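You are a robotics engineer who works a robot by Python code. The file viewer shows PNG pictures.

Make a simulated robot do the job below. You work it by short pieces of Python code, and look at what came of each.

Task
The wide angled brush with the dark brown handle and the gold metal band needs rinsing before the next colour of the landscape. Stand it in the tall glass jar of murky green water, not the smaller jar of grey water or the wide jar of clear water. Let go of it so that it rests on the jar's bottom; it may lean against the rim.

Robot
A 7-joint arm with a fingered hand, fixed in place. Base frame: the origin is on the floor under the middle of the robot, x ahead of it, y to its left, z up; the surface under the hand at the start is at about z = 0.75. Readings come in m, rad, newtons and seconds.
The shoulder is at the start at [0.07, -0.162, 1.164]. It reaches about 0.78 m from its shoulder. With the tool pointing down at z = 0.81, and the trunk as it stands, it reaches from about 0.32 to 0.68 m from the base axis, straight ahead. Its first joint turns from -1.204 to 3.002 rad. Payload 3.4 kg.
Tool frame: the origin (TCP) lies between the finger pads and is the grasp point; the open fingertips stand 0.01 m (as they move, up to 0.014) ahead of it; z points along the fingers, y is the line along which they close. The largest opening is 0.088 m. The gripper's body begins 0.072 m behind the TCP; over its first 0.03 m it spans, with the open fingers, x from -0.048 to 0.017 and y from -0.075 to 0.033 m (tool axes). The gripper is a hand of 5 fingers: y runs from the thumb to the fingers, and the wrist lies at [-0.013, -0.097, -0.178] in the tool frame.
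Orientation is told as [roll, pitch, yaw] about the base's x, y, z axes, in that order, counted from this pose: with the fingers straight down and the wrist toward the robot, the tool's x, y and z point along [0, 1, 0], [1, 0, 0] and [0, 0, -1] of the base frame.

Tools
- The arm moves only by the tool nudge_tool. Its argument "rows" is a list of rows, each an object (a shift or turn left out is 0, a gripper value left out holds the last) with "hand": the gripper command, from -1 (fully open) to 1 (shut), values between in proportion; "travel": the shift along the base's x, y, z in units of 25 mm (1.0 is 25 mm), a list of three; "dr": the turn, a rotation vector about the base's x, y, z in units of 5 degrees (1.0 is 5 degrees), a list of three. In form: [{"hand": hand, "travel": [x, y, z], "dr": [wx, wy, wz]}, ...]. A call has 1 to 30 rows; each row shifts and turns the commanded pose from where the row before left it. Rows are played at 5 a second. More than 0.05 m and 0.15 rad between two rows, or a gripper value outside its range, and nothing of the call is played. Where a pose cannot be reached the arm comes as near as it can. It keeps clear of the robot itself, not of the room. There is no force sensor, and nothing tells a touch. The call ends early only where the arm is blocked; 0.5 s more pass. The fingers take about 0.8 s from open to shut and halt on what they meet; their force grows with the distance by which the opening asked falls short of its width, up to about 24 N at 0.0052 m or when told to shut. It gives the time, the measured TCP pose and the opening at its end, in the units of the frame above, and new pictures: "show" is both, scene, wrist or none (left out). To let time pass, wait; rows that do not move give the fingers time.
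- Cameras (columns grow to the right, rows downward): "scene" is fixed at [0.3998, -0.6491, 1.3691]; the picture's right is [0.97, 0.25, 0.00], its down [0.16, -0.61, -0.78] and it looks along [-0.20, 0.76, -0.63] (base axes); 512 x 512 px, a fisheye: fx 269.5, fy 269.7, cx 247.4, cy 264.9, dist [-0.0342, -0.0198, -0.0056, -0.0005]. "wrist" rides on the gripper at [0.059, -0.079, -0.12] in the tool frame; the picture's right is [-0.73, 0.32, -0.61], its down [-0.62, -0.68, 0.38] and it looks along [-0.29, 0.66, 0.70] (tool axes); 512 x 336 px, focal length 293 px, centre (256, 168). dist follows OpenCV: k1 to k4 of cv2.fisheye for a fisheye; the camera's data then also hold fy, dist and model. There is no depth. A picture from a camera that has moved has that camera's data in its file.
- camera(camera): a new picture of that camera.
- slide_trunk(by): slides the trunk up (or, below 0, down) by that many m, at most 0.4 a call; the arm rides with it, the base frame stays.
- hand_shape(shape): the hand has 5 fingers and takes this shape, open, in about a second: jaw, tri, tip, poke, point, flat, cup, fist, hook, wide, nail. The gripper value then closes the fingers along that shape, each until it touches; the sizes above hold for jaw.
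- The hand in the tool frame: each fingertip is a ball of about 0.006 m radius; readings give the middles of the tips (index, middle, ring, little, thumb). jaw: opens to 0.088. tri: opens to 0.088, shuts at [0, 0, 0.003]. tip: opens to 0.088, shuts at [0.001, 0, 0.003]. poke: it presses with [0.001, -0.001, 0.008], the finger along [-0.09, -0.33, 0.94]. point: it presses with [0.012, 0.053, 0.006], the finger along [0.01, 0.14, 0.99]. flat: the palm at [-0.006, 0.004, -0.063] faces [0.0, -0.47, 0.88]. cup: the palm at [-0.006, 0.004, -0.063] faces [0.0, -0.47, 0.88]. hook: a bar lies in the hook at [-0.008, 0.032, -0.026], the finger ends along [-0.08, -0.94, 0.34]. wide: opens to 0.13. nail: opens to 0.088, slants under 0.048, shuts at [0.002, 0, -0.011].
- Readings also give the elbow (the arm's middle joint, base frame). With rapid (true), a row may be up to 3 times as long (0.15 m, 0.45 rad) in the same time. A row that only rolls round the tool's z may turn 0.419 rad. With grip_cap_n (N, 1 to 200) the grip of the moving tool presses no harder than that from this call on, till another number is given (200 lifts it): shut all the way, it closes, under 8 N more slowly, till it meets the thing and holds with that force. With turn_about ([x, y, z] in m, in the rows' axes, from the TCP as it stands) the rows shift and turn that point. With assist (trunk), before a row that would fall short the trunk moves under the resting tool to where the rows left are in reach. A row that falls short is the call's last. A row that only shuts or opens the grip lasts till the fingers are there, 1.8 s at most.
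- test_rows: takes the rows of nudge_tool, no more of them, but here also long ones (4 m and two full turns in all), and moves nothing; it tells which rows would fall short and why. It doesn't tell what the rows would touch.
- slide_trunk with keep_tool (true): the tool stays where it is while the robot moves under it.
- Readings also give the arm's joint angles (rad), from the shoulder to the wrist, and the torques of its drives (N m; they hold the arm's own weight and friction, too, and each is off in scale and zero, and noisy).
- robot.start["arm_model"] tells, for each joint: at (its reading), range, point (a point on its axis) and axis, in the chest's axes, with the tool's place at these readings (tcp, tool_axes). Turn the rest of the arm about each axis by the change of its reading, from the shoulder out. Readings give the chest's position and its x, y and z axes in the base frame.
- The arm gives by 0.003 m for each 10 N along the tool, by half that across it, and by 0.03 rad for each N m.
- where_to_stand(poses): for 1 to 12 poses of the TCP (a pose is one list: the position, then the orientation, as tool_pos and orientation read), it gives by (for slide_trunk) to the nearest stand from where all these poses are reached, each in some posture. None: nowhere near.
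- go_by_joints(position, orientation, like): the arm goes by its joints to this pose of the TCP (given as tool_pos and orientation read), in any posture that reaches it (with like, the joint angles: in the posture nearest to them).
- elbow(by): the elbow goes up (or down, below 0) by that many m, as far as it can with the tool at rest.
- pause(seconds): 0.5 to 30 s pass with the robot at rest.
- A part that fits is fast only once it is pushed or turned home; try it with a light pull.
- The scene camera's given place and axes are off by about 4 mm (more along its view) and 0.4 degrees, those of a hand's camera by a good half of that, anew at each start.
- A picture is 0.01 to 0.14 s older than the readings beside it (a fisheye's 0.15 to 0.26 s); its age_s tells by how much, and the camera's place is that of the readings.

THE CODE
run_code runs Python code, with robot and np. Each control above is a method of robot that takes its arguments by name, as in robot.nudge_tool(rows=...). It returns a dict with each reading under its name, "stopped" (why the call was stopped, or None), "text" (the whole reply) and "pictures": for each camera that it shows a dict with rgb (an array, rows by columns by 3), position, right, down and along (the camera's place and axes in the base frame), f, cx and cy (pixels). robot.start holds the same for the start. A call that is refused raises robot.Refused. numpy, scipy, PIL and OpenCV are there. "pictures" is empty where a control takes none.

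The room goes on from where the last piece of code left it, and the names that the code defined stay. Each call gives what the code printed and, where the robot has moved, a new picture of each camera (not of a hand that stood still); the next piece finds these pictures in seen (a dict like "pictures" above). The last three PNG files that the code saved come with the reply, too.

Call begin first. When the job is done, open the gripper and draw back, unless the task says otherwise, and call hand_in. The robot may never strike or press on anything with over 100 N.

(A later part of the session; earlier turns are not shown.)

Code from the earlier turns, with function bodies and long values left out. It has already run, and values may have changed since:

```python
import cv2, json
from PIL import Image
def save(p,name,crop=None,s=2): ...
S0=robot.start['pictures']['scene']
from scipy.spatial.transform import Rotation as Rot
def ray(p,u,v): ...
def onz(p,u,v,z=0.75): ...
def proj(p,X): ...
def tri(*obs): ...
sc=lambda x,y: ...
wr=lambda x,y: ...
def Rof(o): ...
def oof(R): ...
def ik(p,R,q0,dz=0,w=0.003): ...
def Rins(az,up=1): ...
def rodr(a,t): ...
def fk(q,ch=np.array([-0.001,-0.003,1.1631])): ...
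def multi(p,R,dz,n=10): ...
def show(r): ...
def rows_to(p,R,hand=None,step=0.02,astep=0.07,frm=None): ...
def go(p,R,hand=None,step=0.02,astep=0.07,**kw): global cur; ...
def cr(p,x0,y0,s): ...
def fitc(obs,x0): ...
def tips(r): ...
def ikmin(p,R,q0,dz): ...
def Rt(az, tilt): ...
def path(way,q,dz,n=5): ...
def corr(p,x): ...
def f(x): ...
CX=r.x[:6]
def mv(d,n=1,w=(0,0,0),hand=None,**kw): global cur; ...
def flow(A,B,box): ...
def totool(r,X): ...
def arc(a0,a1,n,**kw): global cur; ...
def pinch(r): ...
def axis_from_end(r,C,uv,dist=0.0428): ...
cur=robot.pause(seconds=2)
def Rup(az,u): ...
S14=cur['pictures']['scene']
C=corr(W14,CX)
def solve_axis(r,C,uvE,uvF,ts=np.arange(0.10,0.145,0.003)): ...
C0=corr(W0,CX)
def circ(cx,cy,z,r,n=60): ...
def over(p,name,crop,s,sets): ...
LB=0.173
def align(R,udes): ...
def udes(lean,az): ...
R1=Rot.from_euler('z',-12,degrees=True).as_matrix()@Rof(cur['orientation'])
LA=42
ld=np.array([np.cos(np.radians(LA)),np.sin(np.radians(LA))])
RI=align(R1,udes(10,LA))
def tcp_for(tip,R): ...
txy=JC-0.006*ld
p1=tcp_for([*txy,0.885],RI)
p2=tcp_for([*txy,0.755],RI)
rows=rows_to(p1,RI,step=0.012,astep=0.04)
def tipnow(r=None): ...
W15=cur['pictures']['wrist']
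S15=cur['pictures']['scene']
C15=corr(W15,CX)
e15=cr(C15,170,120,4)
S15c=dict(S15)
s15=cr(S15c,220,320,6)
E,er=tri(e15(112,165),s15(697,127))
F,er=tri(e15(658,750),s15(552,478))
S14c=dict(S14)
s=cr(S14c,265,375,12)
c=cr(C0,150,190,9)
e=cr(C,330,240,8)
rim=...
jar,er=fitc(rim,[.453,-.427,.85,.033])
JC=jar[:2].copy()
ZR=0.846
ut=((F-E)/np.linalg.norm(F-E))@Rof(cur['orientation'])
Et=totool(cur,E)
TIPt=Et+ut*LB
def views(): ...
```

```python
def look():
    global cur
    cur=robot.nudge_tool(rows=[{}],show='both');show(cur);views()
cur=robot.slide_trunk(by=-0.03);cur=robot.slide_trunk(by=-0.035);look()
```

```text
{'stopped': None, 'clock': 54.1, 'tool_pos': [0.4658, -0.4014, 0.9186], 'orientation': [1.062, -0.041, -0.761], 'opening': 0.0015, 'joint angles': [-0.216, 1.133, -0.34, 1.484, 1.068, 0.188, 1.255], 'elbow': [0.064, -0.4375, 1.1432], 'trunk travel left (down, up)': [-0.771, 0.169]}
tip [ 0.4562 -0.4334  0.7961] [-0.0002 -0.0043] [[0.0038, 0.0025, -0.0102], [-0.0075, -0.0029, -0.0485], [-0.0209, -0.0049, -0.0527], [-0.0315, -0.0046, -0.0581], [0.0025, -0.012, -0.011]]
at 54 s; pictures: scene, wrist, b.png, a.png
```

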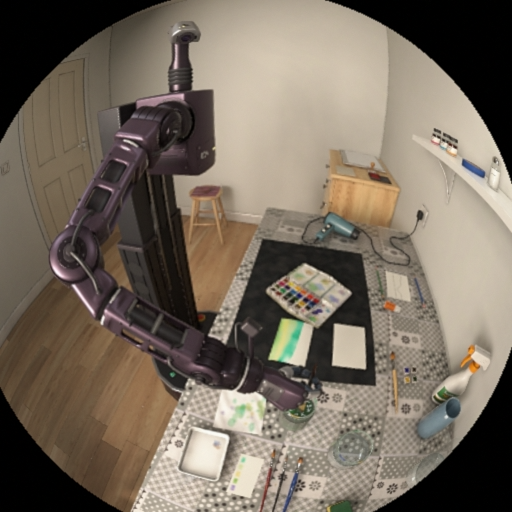

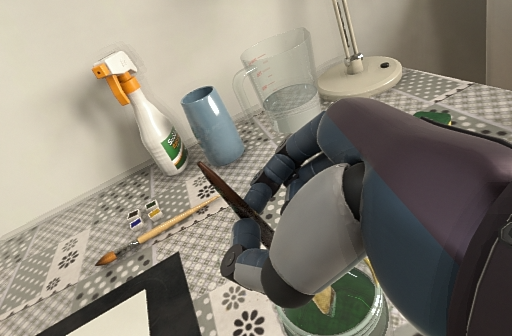

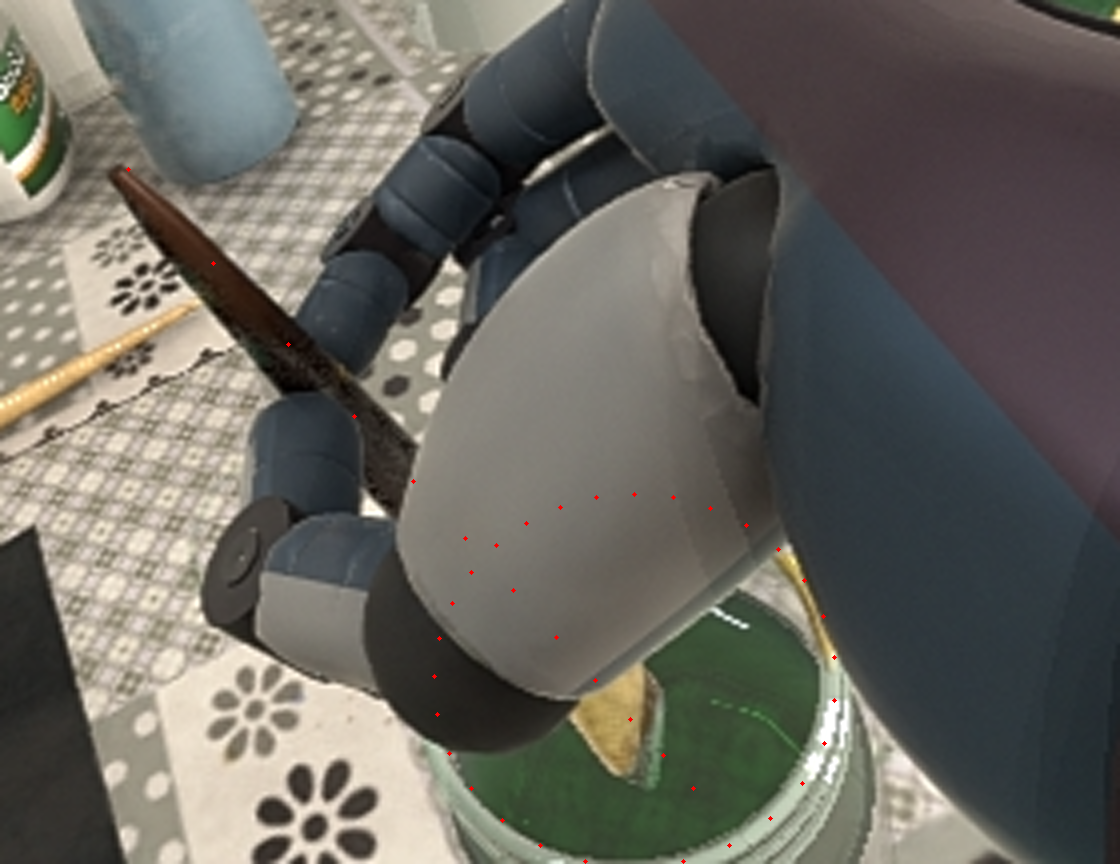

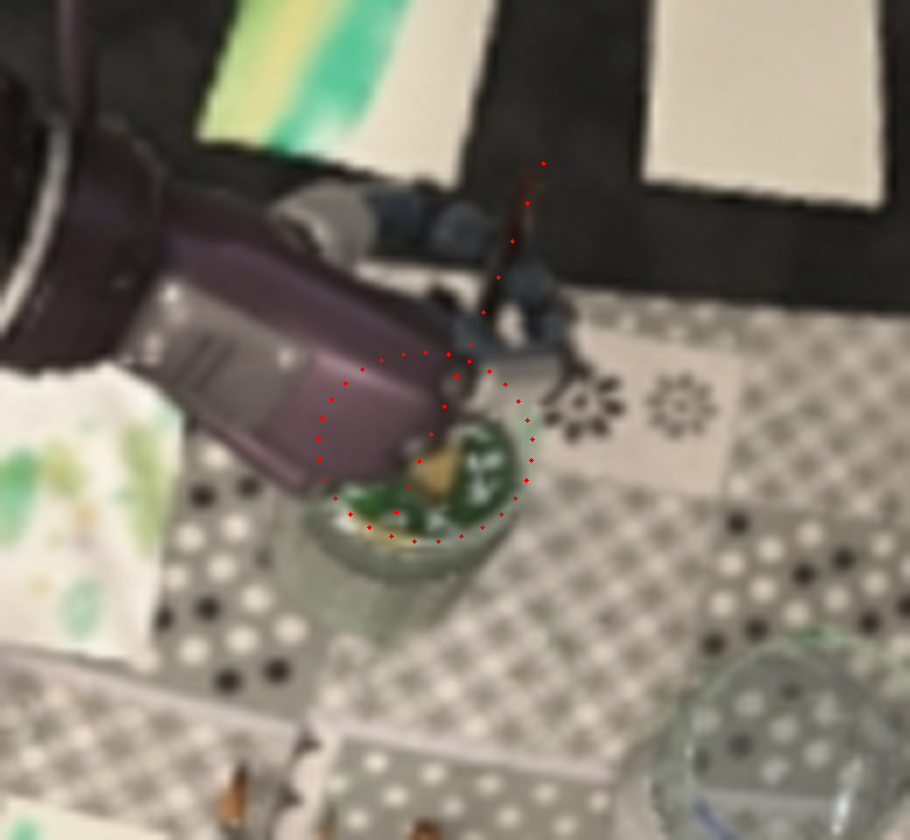

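```python
def endpix(p):
    g=p['rgb'].astype(float)[140:185,185:225]
    m=(g.max(2)<95)&(g[...,0]>g[...,2]+4)
    n,lab=cv2.connectedComponents(m.astype(np.uint8));big=1+np.argmax([(lab==i).sum() for i in range(1,n)])
    ys,xs=np.nonzero(lab==big);k=np.argsort(xs+ys*1.2)[:6];return xs[k].mean()+185,ys[k].mean()+140
print(endpix(cur['pictures']['wrist']))
cur=robot.slide_trunk(by=-0.028)
tiles=[]
for i in range(3):
    mv([0,0,-0.003 if i else 0],1,show='both');print(tipnow(),endpix(cur['pictures']['wrist']),cur['fingertips'][0],cur['fingertips'][4])
views()
```

```text
(np.float64(197.83333333333334), np.float64(162.0))
[0.4656, -0.4008, 0.8919] [1.062, -0.041, -0.761] 0.0015 [3.96, 11.19, 4.69, 0.64, 0.11, 0.83, 0.08]
[ 0.456  -0.4328  0.7694] (np.float64(197.83333333333334), np.float64(163.0)) [0.0038, 0.0025, -0.0102] [0.0025, -0.012, -0.011]
[0.4653, -0.4021, 0.8885] [1.061, -0.039, -0.762] 0.0015 [4.11, 11.26, 4.45, 0.45, 0.08, 0.91, 0.1]
[ 0.4554 -0.434   0.766 ] (np.float64(199.33333333333334), np.float64(158.33333333333334)) [0.0038, 0.0025, -0.0102] [0.0031, -0.0121, -0.0102]
[0.466, -0.4013, 0.8863] [1.059, -0.042, -0.761] 0.0015 [4.14, 11.25, 4.36, 0.4, 0.05, 0.94, 0.12]
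[ 0.4562 -0.4336  0.7639] (np.float64(200.16666666666666), np.float64(157.66666666666666)) [0.0038, 0.0025, -0.0102] [0.0031, -0.0121, -0.0102]
tip [ 0.4562 -0.4336  0.7639] [-0.0001 -0.0046] [[0.0038, 0.0025, -0.0102], [-0.0075, -0.0029, -0.0485], [-0.0209, -0.0049, -0.0527], [-0.0315, -0.0046, -0.0581], [0.0031, -0.0121, -0.0102]]
at 57 s; pictures: scene, wrist, b.png, a.png
```

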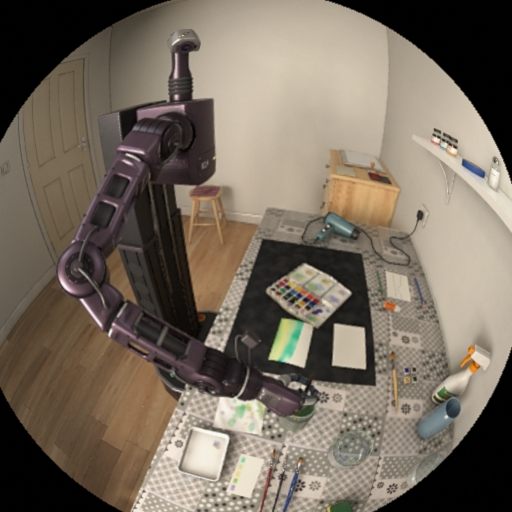

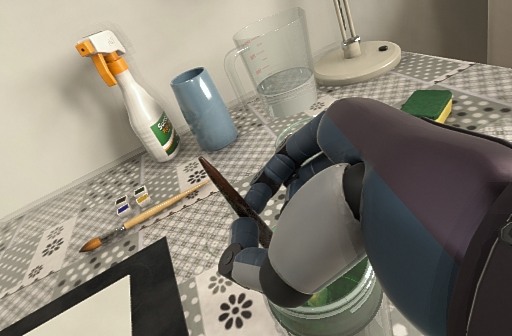

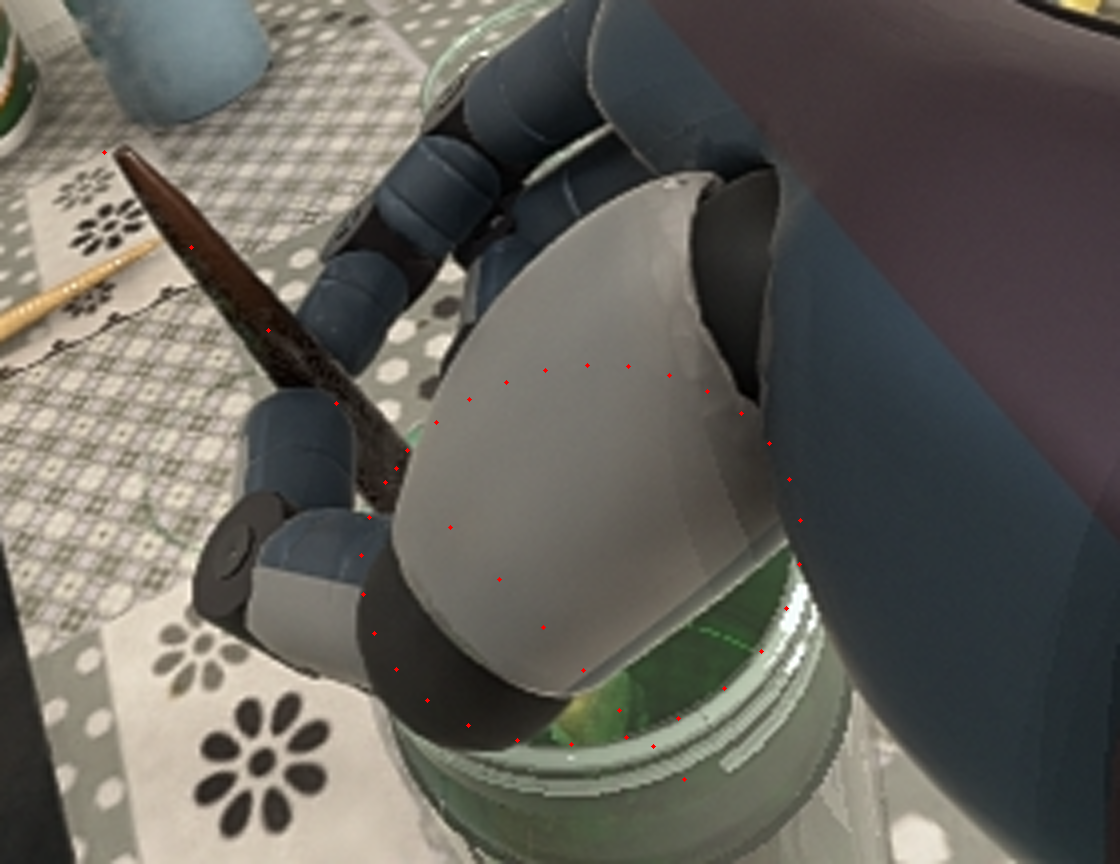

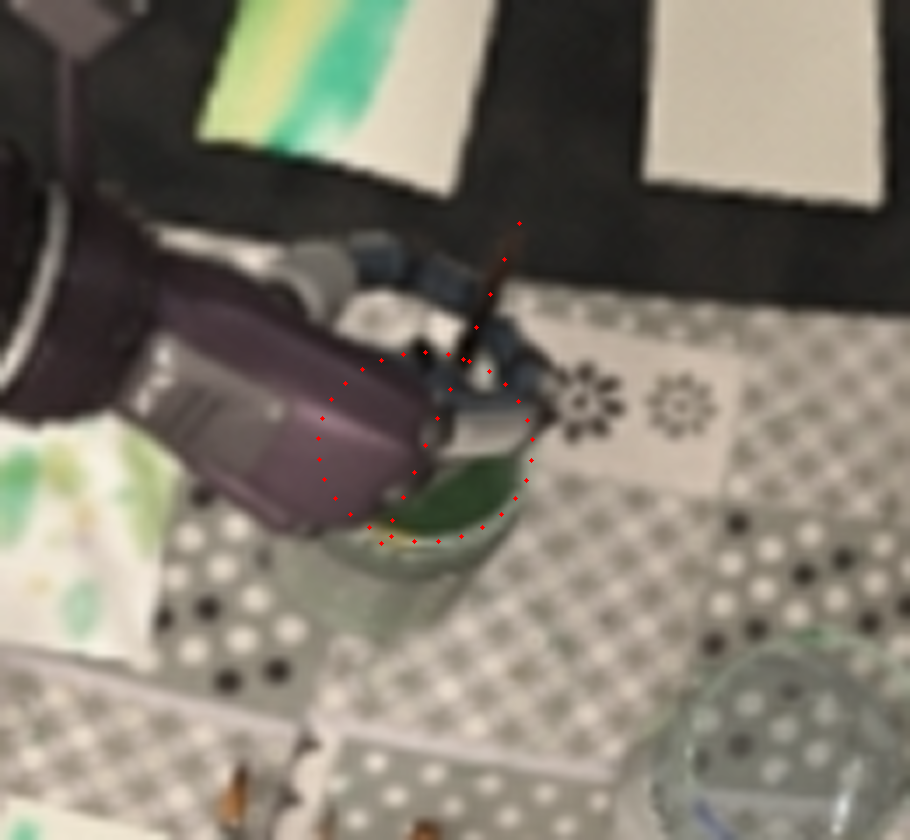

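```python
prev=cur['pictures']['wrist'];e0=np.array(endpix(prev))
for i in range(2):
    mv([0,0,-0.003],1,show='both');w=cur['pictures']['wrist'];e1=np.array(endpix(w))
    print(tipnow(),e1,cur['fingertips'][0],cur['fingertips'][4],flow(prev,w,(215,285,255,330)));prev=w
    if np.linalg.norm(e1-e0)>3: break
views()
```

```text
[0.4653, -0.4005, 0.8833] [1.059, -0.042, -0.761] 0.0015 [4.15, 11.25, 4.38, 0.4, 0.05, 0.95, 0.11]
[ 0.4555 -0.4328  0.7609] [199.5 158.5] [0.0038, 0.0025, -0.0102] [0.0031, -0.0121, -0.0102] [-0.7657 -2.2621]
[0.4647, -0.4023, 0.8793] [1.059, -0.042, -0.761] 0.0015 [4.18, 11.27, 4.35, 0.39, 0.06, 0.92, 0.11]
[ 0.4549 -0.4346  0.7569] [200.  157.5] [0.0038, 0.0025, -0.0102] [0.0031, -0.0121, -0.0102] [-1.267  -1.3178]
tip [ 0.4549 -0.4346  0.7569] [-0.0014 -0.0056] [[0.0038, 0.0025, -0.0102], [-0.0075, -0.0029, -0.0485], [-0.0209, -0.0049, -0.0527], [-0.0315, -0.0046, -0.0581], [0.0031, -0.0121, -0.0102]]
at 58 s; pictures: scene, wrist, b.png, a.png
```

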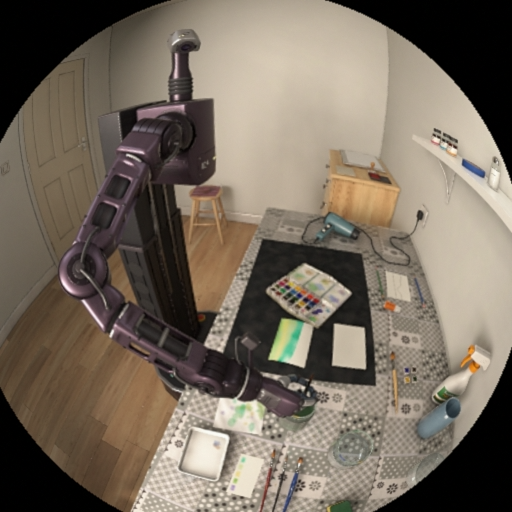

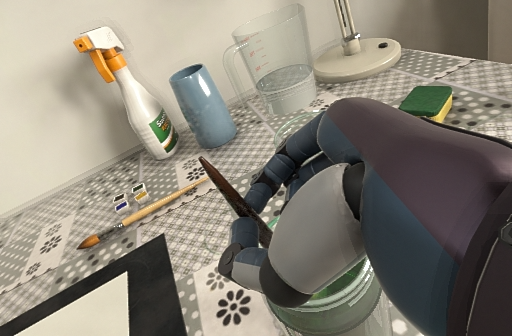

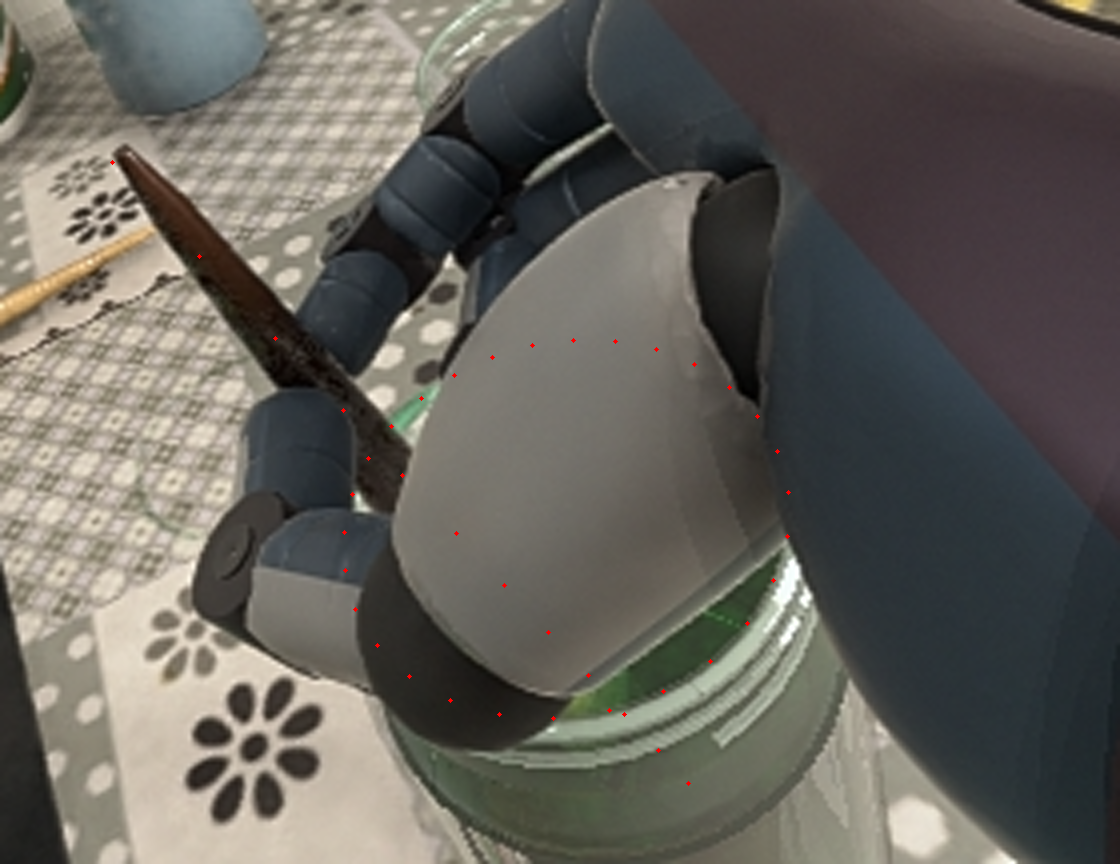

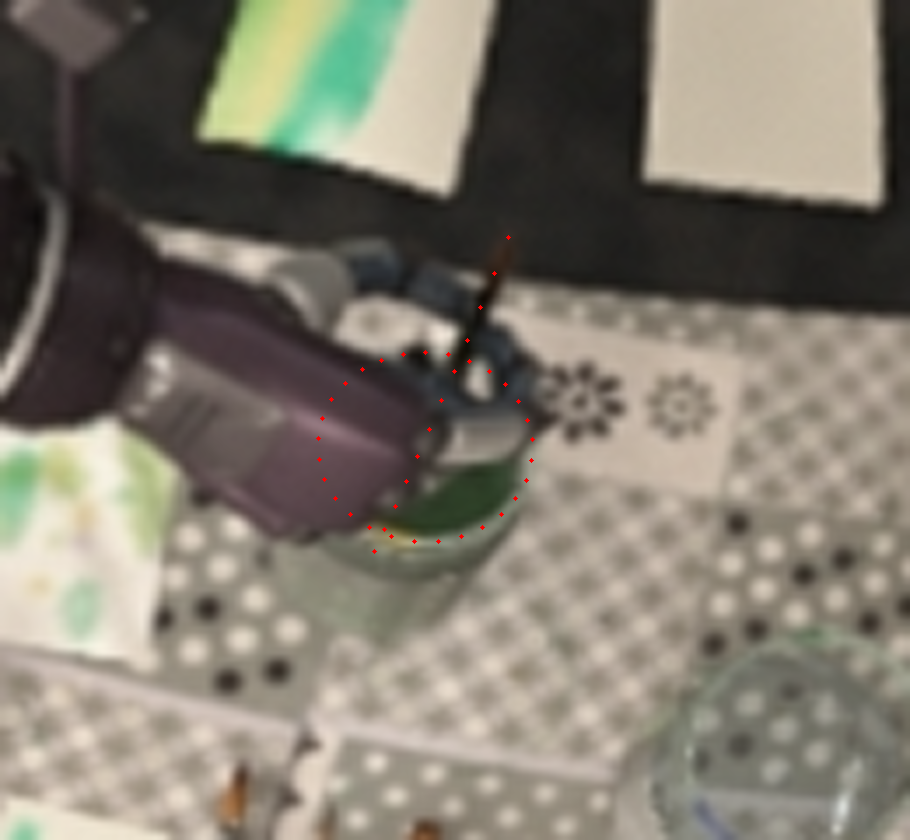

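```python
e0=np.array(endpix(prev))
for i in range(3):
    mv([0,0,-0.002],1,show='both');w=cur['pictures']['wrist'];e1=np.array(endpix(w))
    print(tipnow(),e1,cur['fingertips'][0],cur['fingertips'][4],flow(prev,w,(215,285,255,330)));prev=w
    if np.linalg.norm(e1-e0)>2.2: break
views()
```

```text
[0.4658, -0.4014, 0.8778] [1.063, -0.041, -0.762] 0.0015 [3.9, 11.38, 4.22, 0.32, 0.07, 0.78, 0.09]
[ 0.4562 -0.4333  0.7552] [199.8333 157.    ] [0.0038, 0.0025, -0.0102] [0.0031, -0.0121, -0.0102] [-0.4947 -0.2885]
[0.466, -0.4019, 0.8759] [1.062, -0.044, -0.76] 0.0015 [3.75, 12.05, 4.07, 0.36, 0.07, 0.69, 0.08]
[ 0.4567 -0.4341  0.7534] [195.6667 158.8333] [0.0038, 0.0025, -0.0102] [0.0031, -0.0121, -0.0102] [-1.3588 -1.3559]
tip [ 0.4567 -0.4341  0.7534] [ 0.0003 -0.0051] [[0.0038, 0.0025, -0.0102], [-0.0075, -0.0029, -0.0485], [-0.0209, -0.0049, -0.0527], [-0.0315, -0.0046, -0.0581], [0.0031, -0.0121, -0.0102]]
at 59 s; pictures: scene, wrist, b.png, a.png
```

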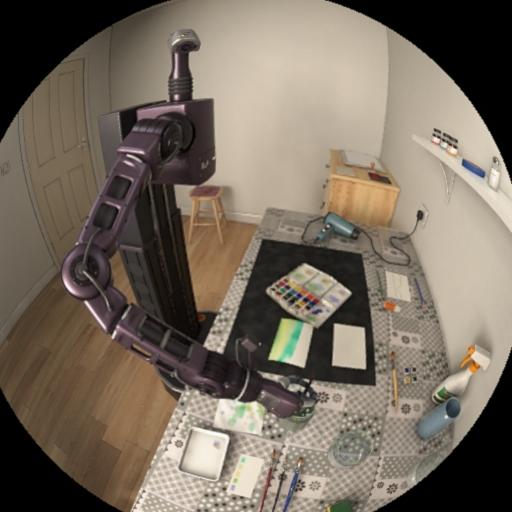

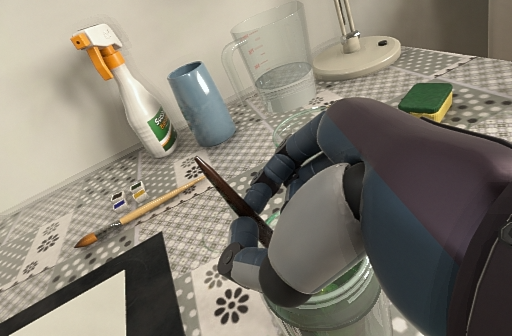

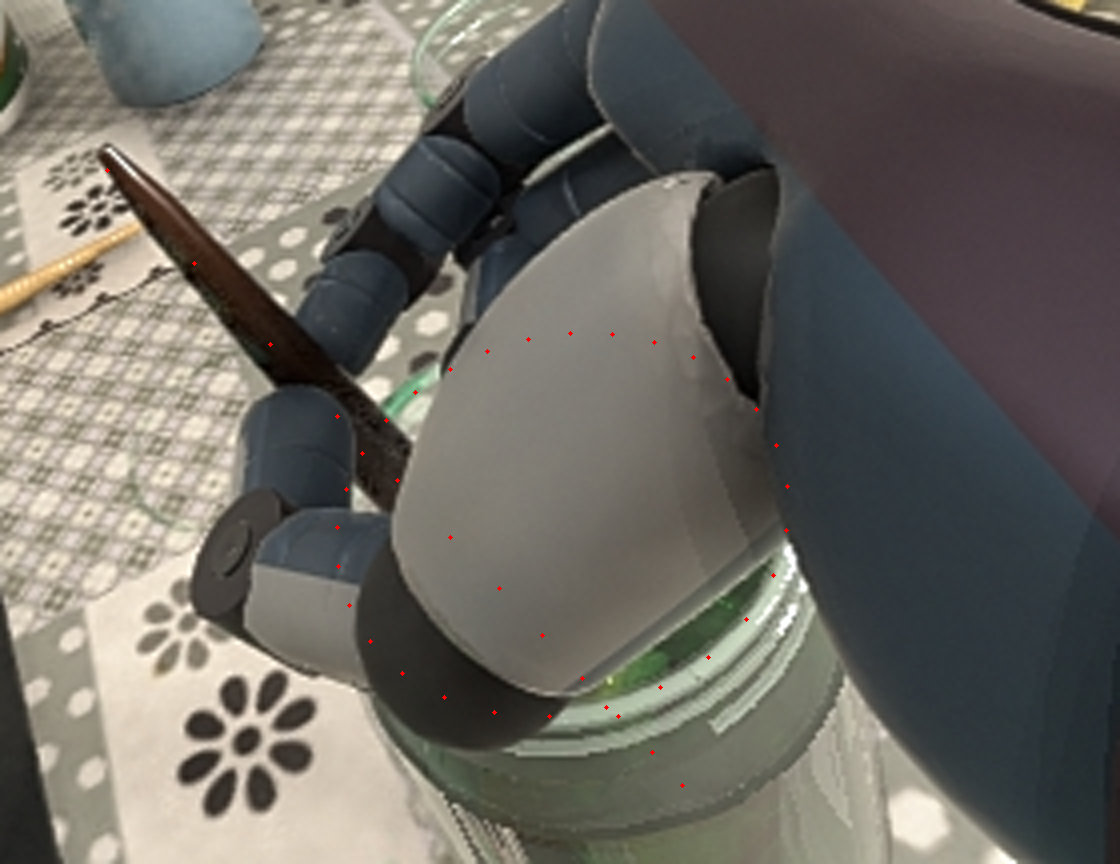

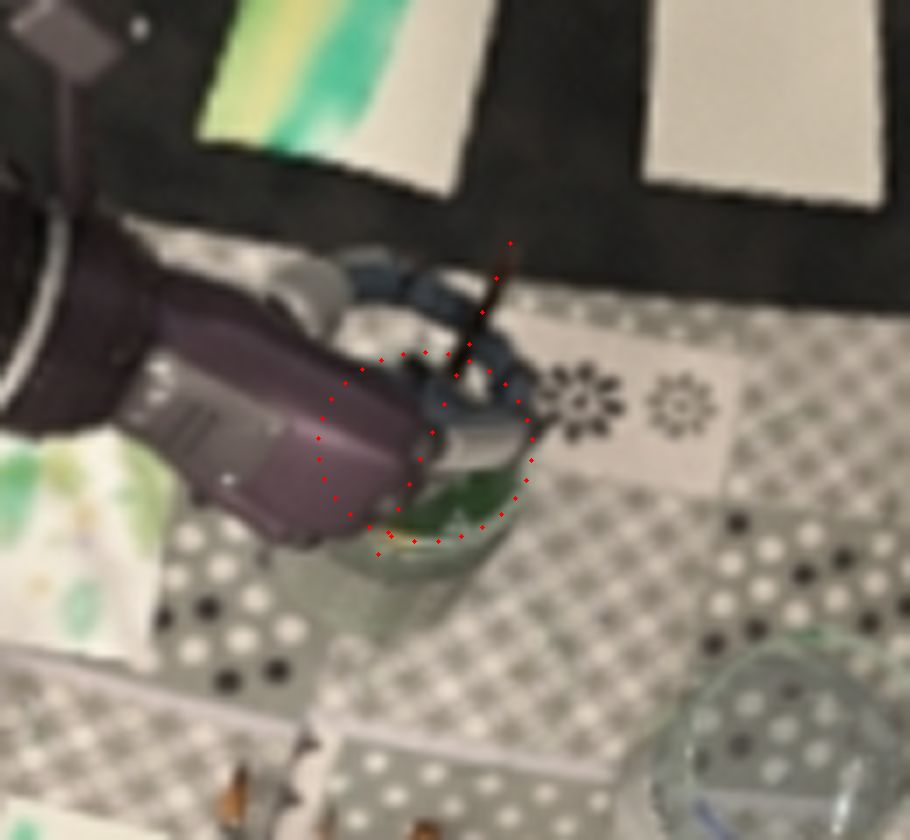

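```python
mv([0.002,0.0065,-0.001],4,show='wrist');print(endpix(cur['pictures']['wrist']))
save(cur['pictures']['wrist'],'c.png',(170,120,450,336),4)
cur=robot.nudge_tool(rows=[{'hand':h} for h in (0.9,0.8,0.7,0.6,0.45,0.3,0.15,0.0,0.0,0.0)],show='both');show(cur);print(cur['fingertips'])
save(cur['pictures']['wrist'],'b.png',(130,100,450,336),4);save(cur['pictures']['scene'],'a.png',(240,340,370,460),7)
```

```text
[0.4671, -0.3948, 0.875] [1.061, -0.04, -0.762] 0.0015 [3.8, 11.68, 3.95, 0.4, 0.01, 0.75, 0.11]
(np.float64(191.16666666666666), np.float64(162.16666666666666))
{'stopped': None, 'clock': 64.0, 'tool_pos': [0.4669, -0.395, 0.8747], 'orientation': [1.061, -0.043, -0.762], 'opening': 0.0422, 'joint angles': [-0.159, 1.091, -0.407, 1.435, 1.033, 0.208, 1.264], 'elbow': [0.0722, -0.4327, 1.1], 'trunk travel left (down, up)': [-0.743, 0.197]}
[[0.0003, 0.0288, -0.0097], [-0.0068, -0.0034, -0.04], [-0.0221, -0.006, -0.0473], [-0.0309, -0.0051, -0.0518], [-0.0007, -0.0283, -0.0111]]
at 64 s; pictures: scene, wrist, c.png, b.png, a.png
```

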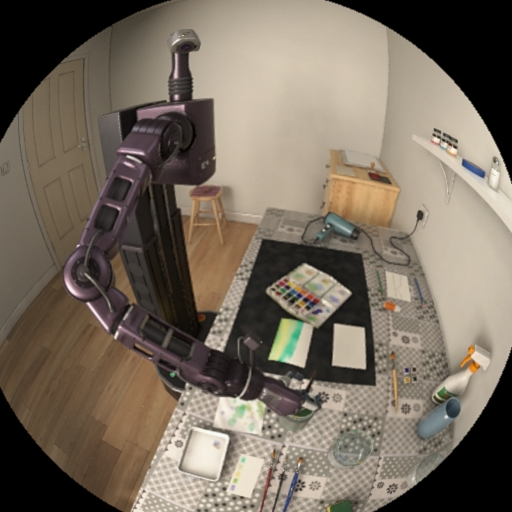

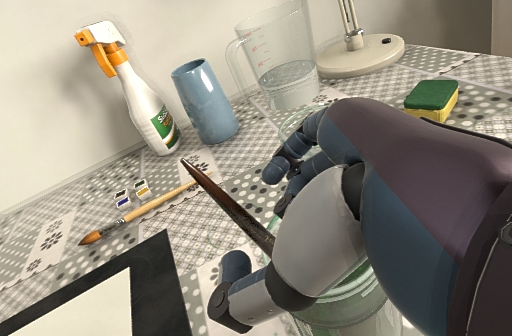

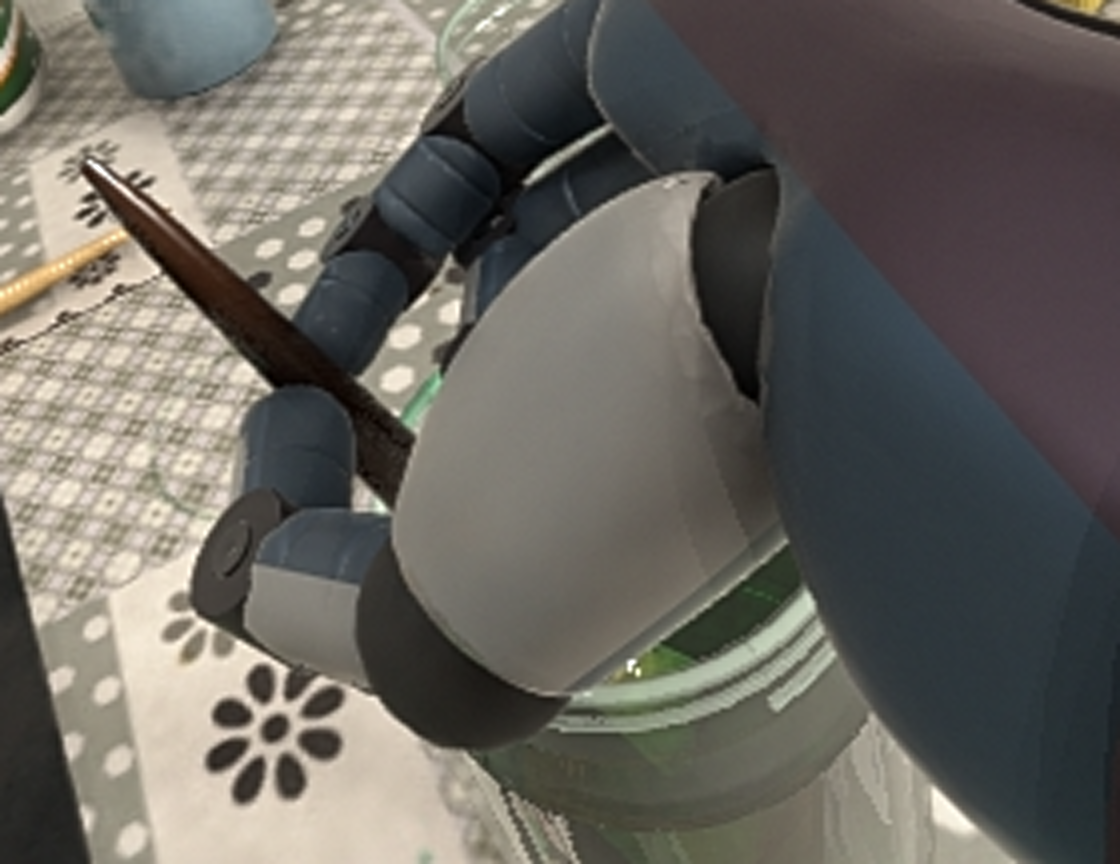

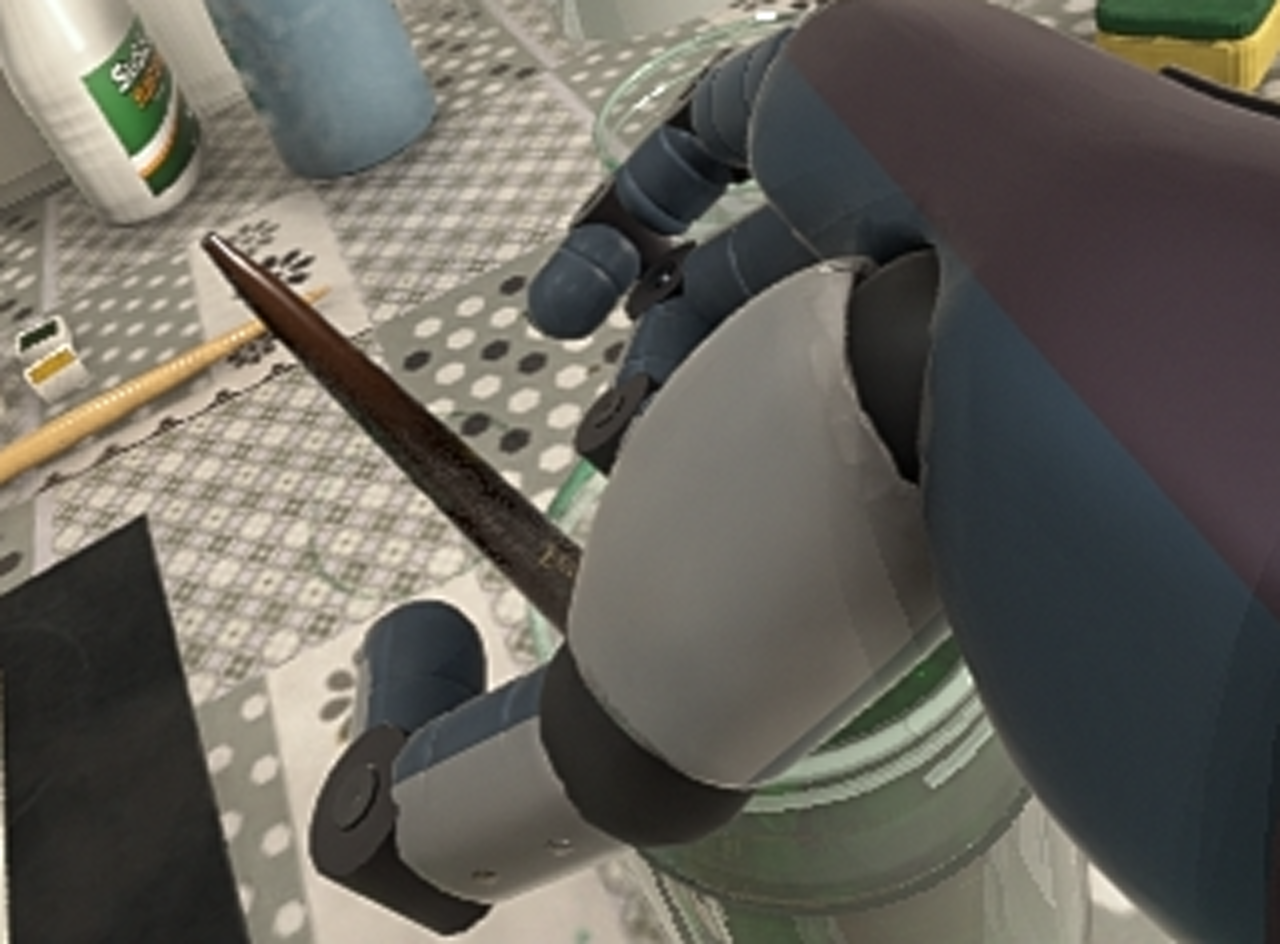

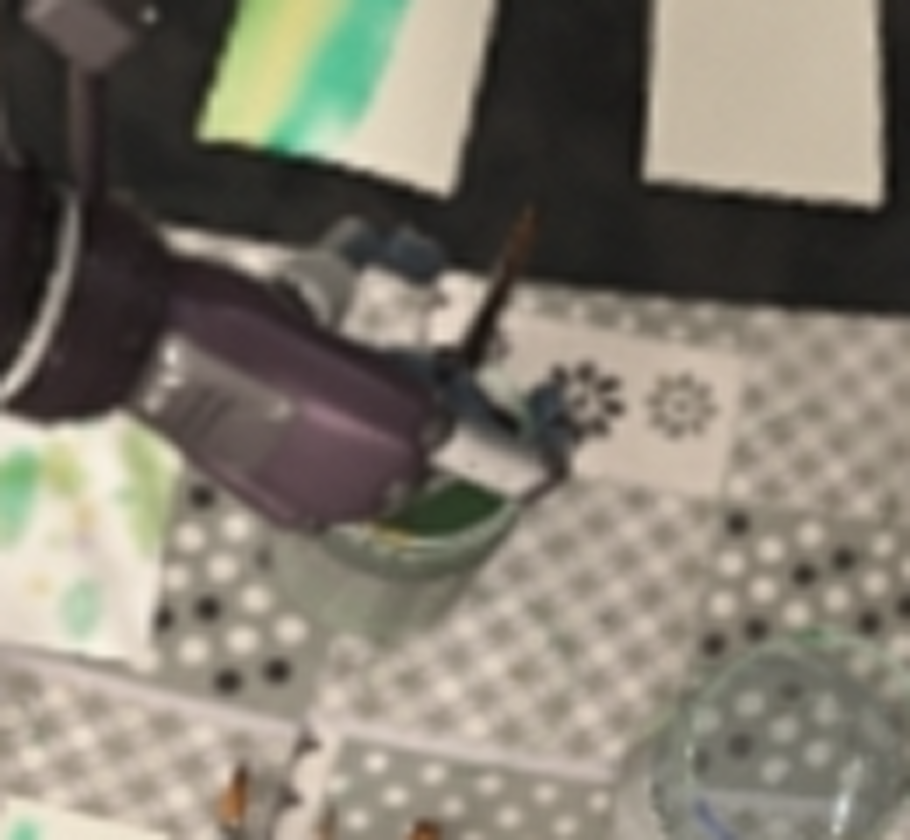

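```python
mv([-0.035,-0.035,0.045],8)
mv([-0.025,0,0.06],6)
mv([0,0,0],1,hand=-1,grip_cap_n=200)
cur=robot.pause(seconds=3)
cur=robot.nudge_tool(rows=[{}],show='both');show(cur)
WA=cur['pictures']['wrist'];SA=cur['pictures']['scene']
save(WA,'b.png',None,2.5);save(SA,'a.png',(240,340,370,460),7)
```

```text
[0.432, -0.4296, 0.9206] [1.064, -0.04, -0.761] 0.0422 [2.48, 11.81, 4.57, 0.08, 0.11, 0.92, 0.1]
[0.4066, -0.4293, 0.9794] [1.06, -0.039, -0.761] 0.0422 [1.83, 5.64, 4.65, -0.19, 0.12, 0.92, 0.12]
[0.407, -0.4295, 0.9791] [1.06, -0.041, -0.76] 0.086 [1.7, 5.3, 4.98, 0.04, 0.11, 0.8, 0.06]
{'stopped': None, 'clock': 72.3, 'tool_pos': [0.407, -0.4295, 0.9792], 'orientation': [1.06, -0.041, -0.76], 'opening': 0.086, 'joint angles': [-1.169, 1.274, 0.55, 1.785, 1.196, 0.213, 1.288], 'elbow': [0.0093, -0.4603, 1.2026], 'trunk travel left (down, up)': [-0.743, 0.197]}
at 72 s; pictures: scene, wrist, b.png, a.png
```

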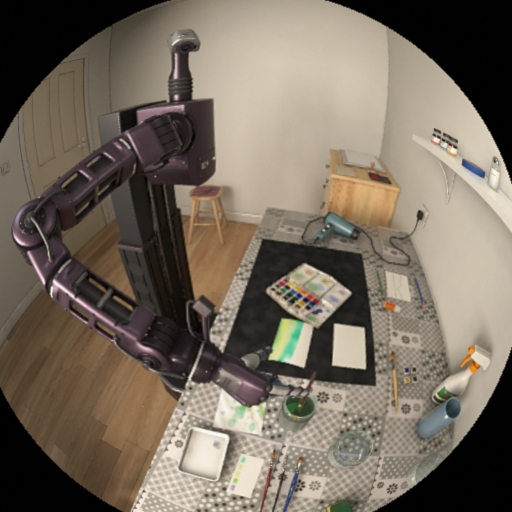

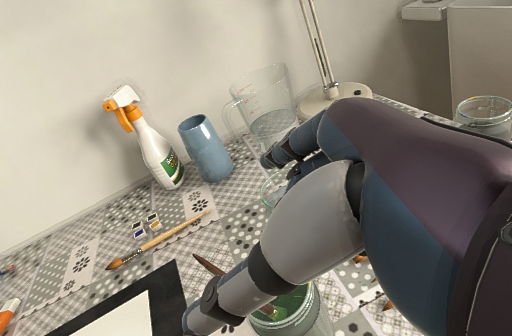

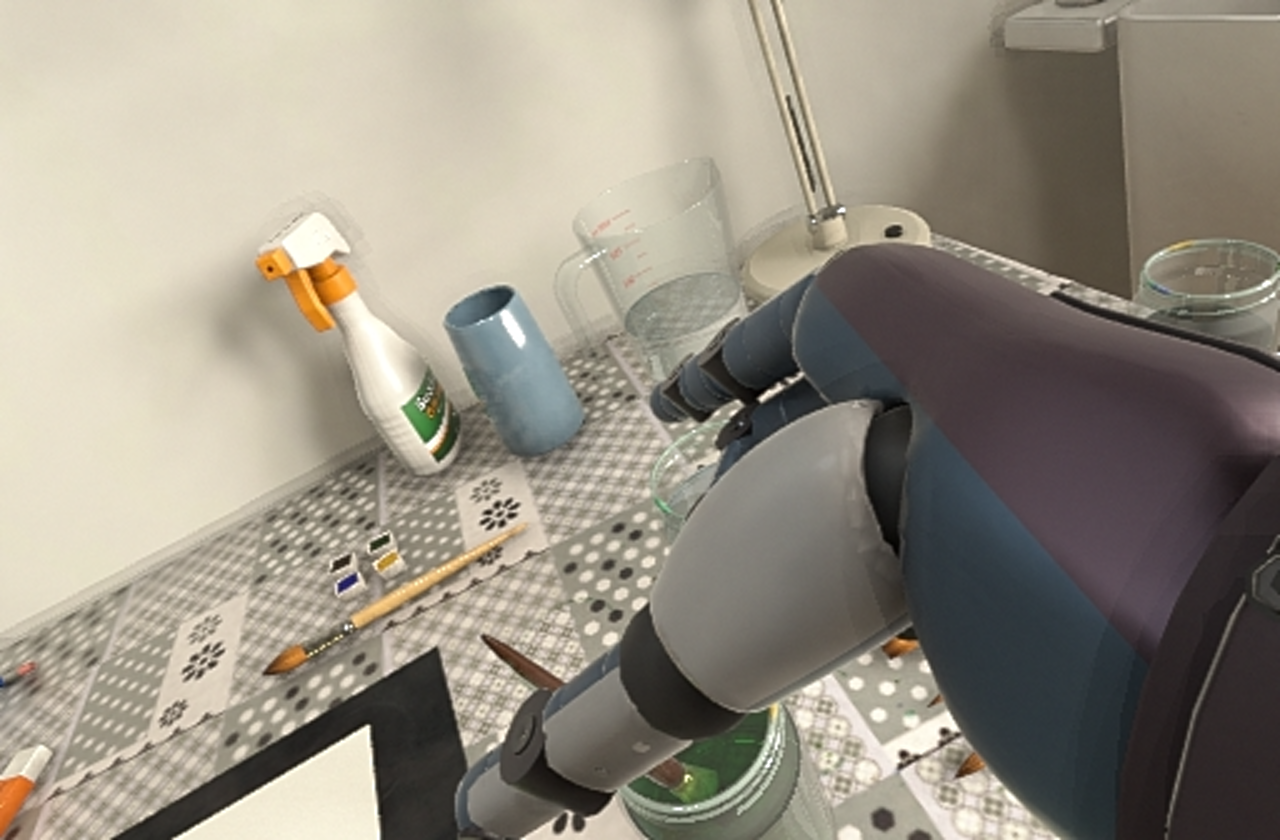

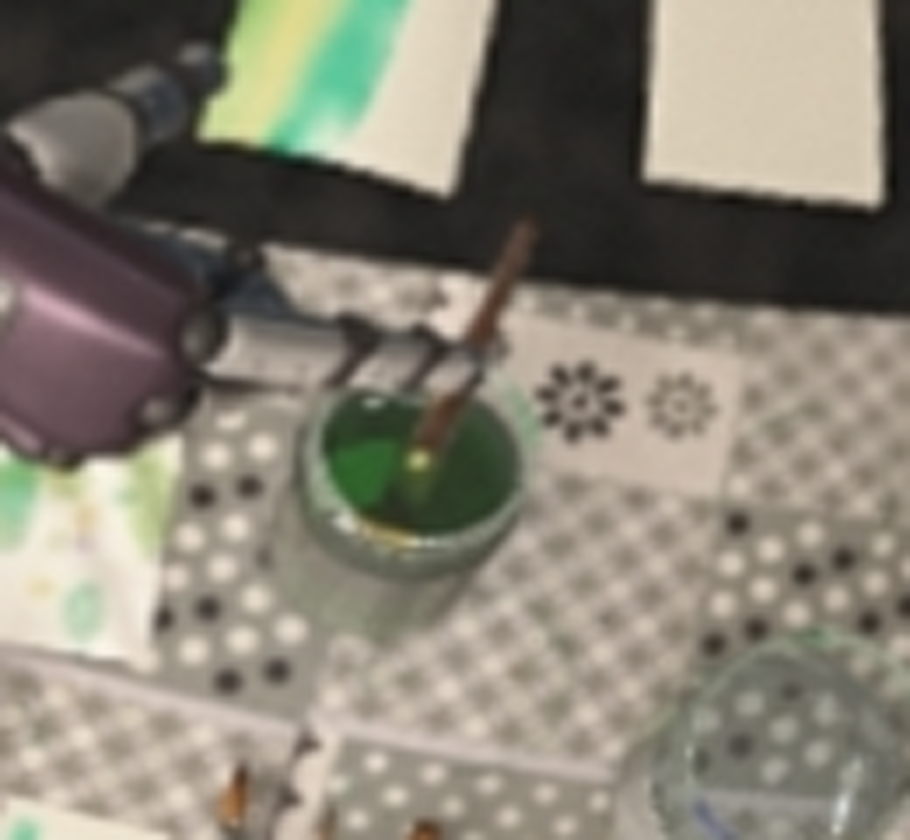

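```python
CA=corr(WA,CX);SAc=dict(SA);SAc['position']=S15c['position']
ea=cr(CA,0,0,2.5);sa=cr(SAc,240,340,7)
E,er=tri(ea(484,637),sa(531,213));F,er2=tri(ea(672,772),sa(428,440));u=(F-E)/np.linalg.norm(F-E)
print(E,er,F,er2,'lean',np.degrees(np.arccos(-u[2])),'tip',E+u*LB,(E+u*LB)[:2]-JC)
cur=robot.slide_trunk(by=0.12);cur=robot.pause(seconds=3)
SB=robot.camera(camera='scene')['pictures']['scene']
A=S0['rgb'][200:512,150:500];B=SB['rgb'][200:512,150:500]
Image.fromarray(cv2.resize(np.hstack([A,B]),None,fx=2.2,fy=2.2,interpolation=cv2.INTER_CUBIC)).save('c.png')
save(SB,'a.png',(240,340,370,460),7)
```

```text
[ 0.4668 -0.3855  0.9201] [0.0001, 0.0001] [ 0.4596 -0.4138  0.8148] [0.0002, 0.0002] lean 15.464032124603097 tip [ 0.4555 -0.4303  0.7533] [-0.0009 -0.0012]
at 77 s; pictures: scene, wrist, c.png, a.png
```

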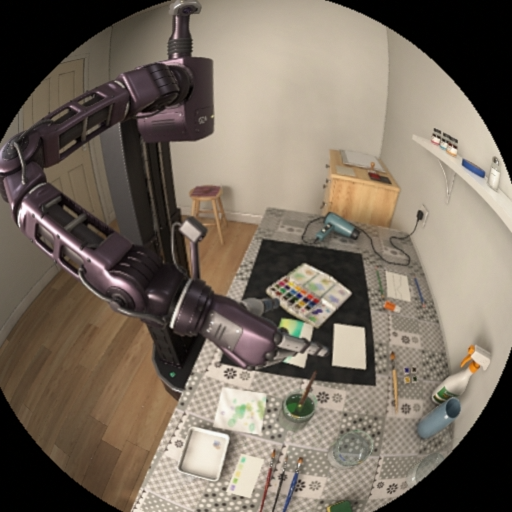

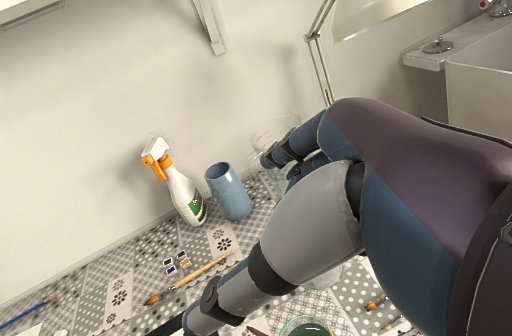

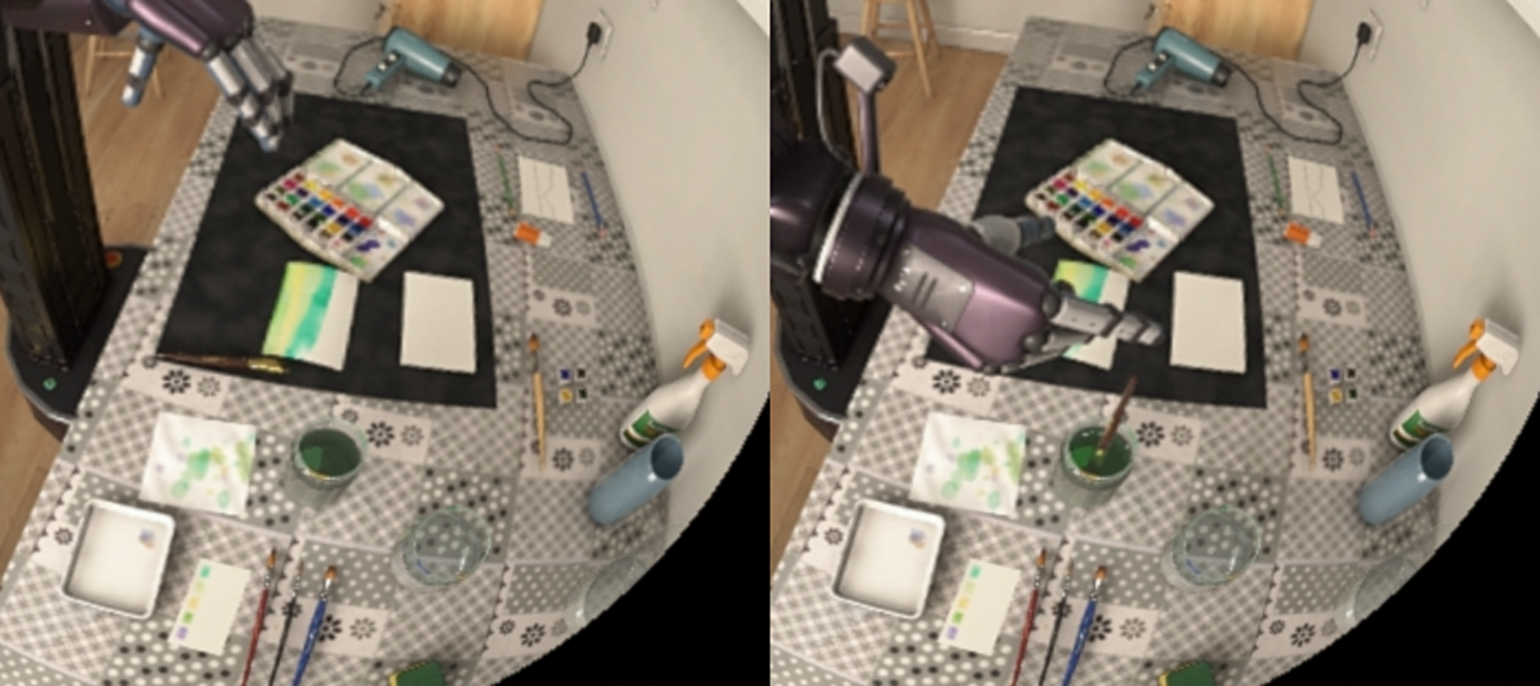

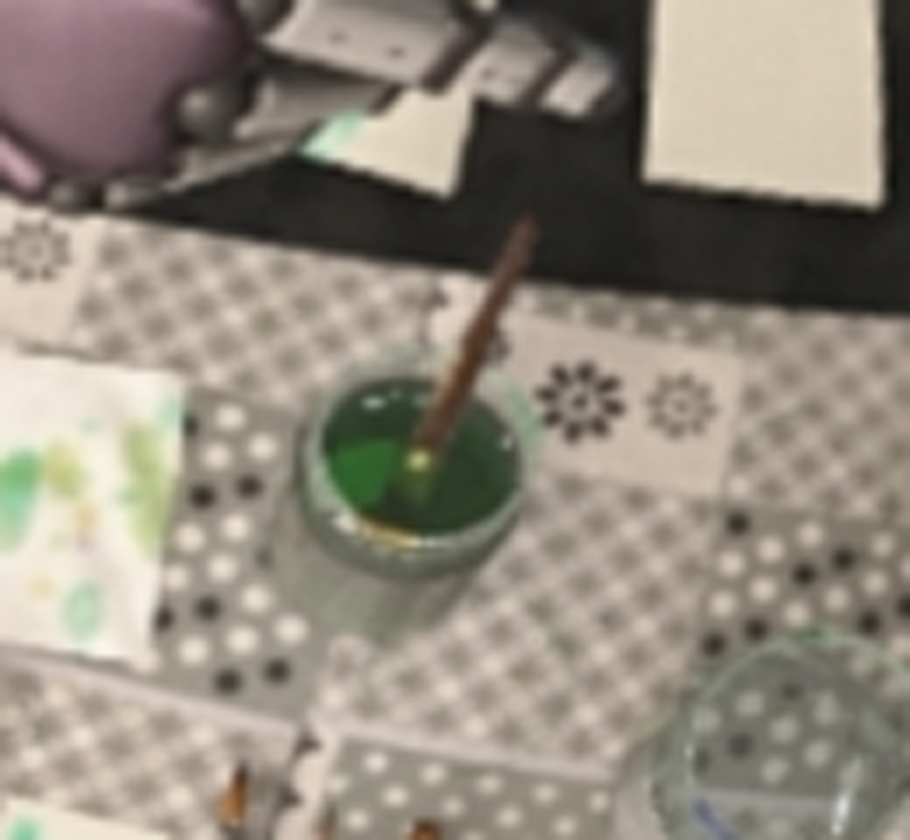

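Request:
hand_in()

```text
Handed in.
```

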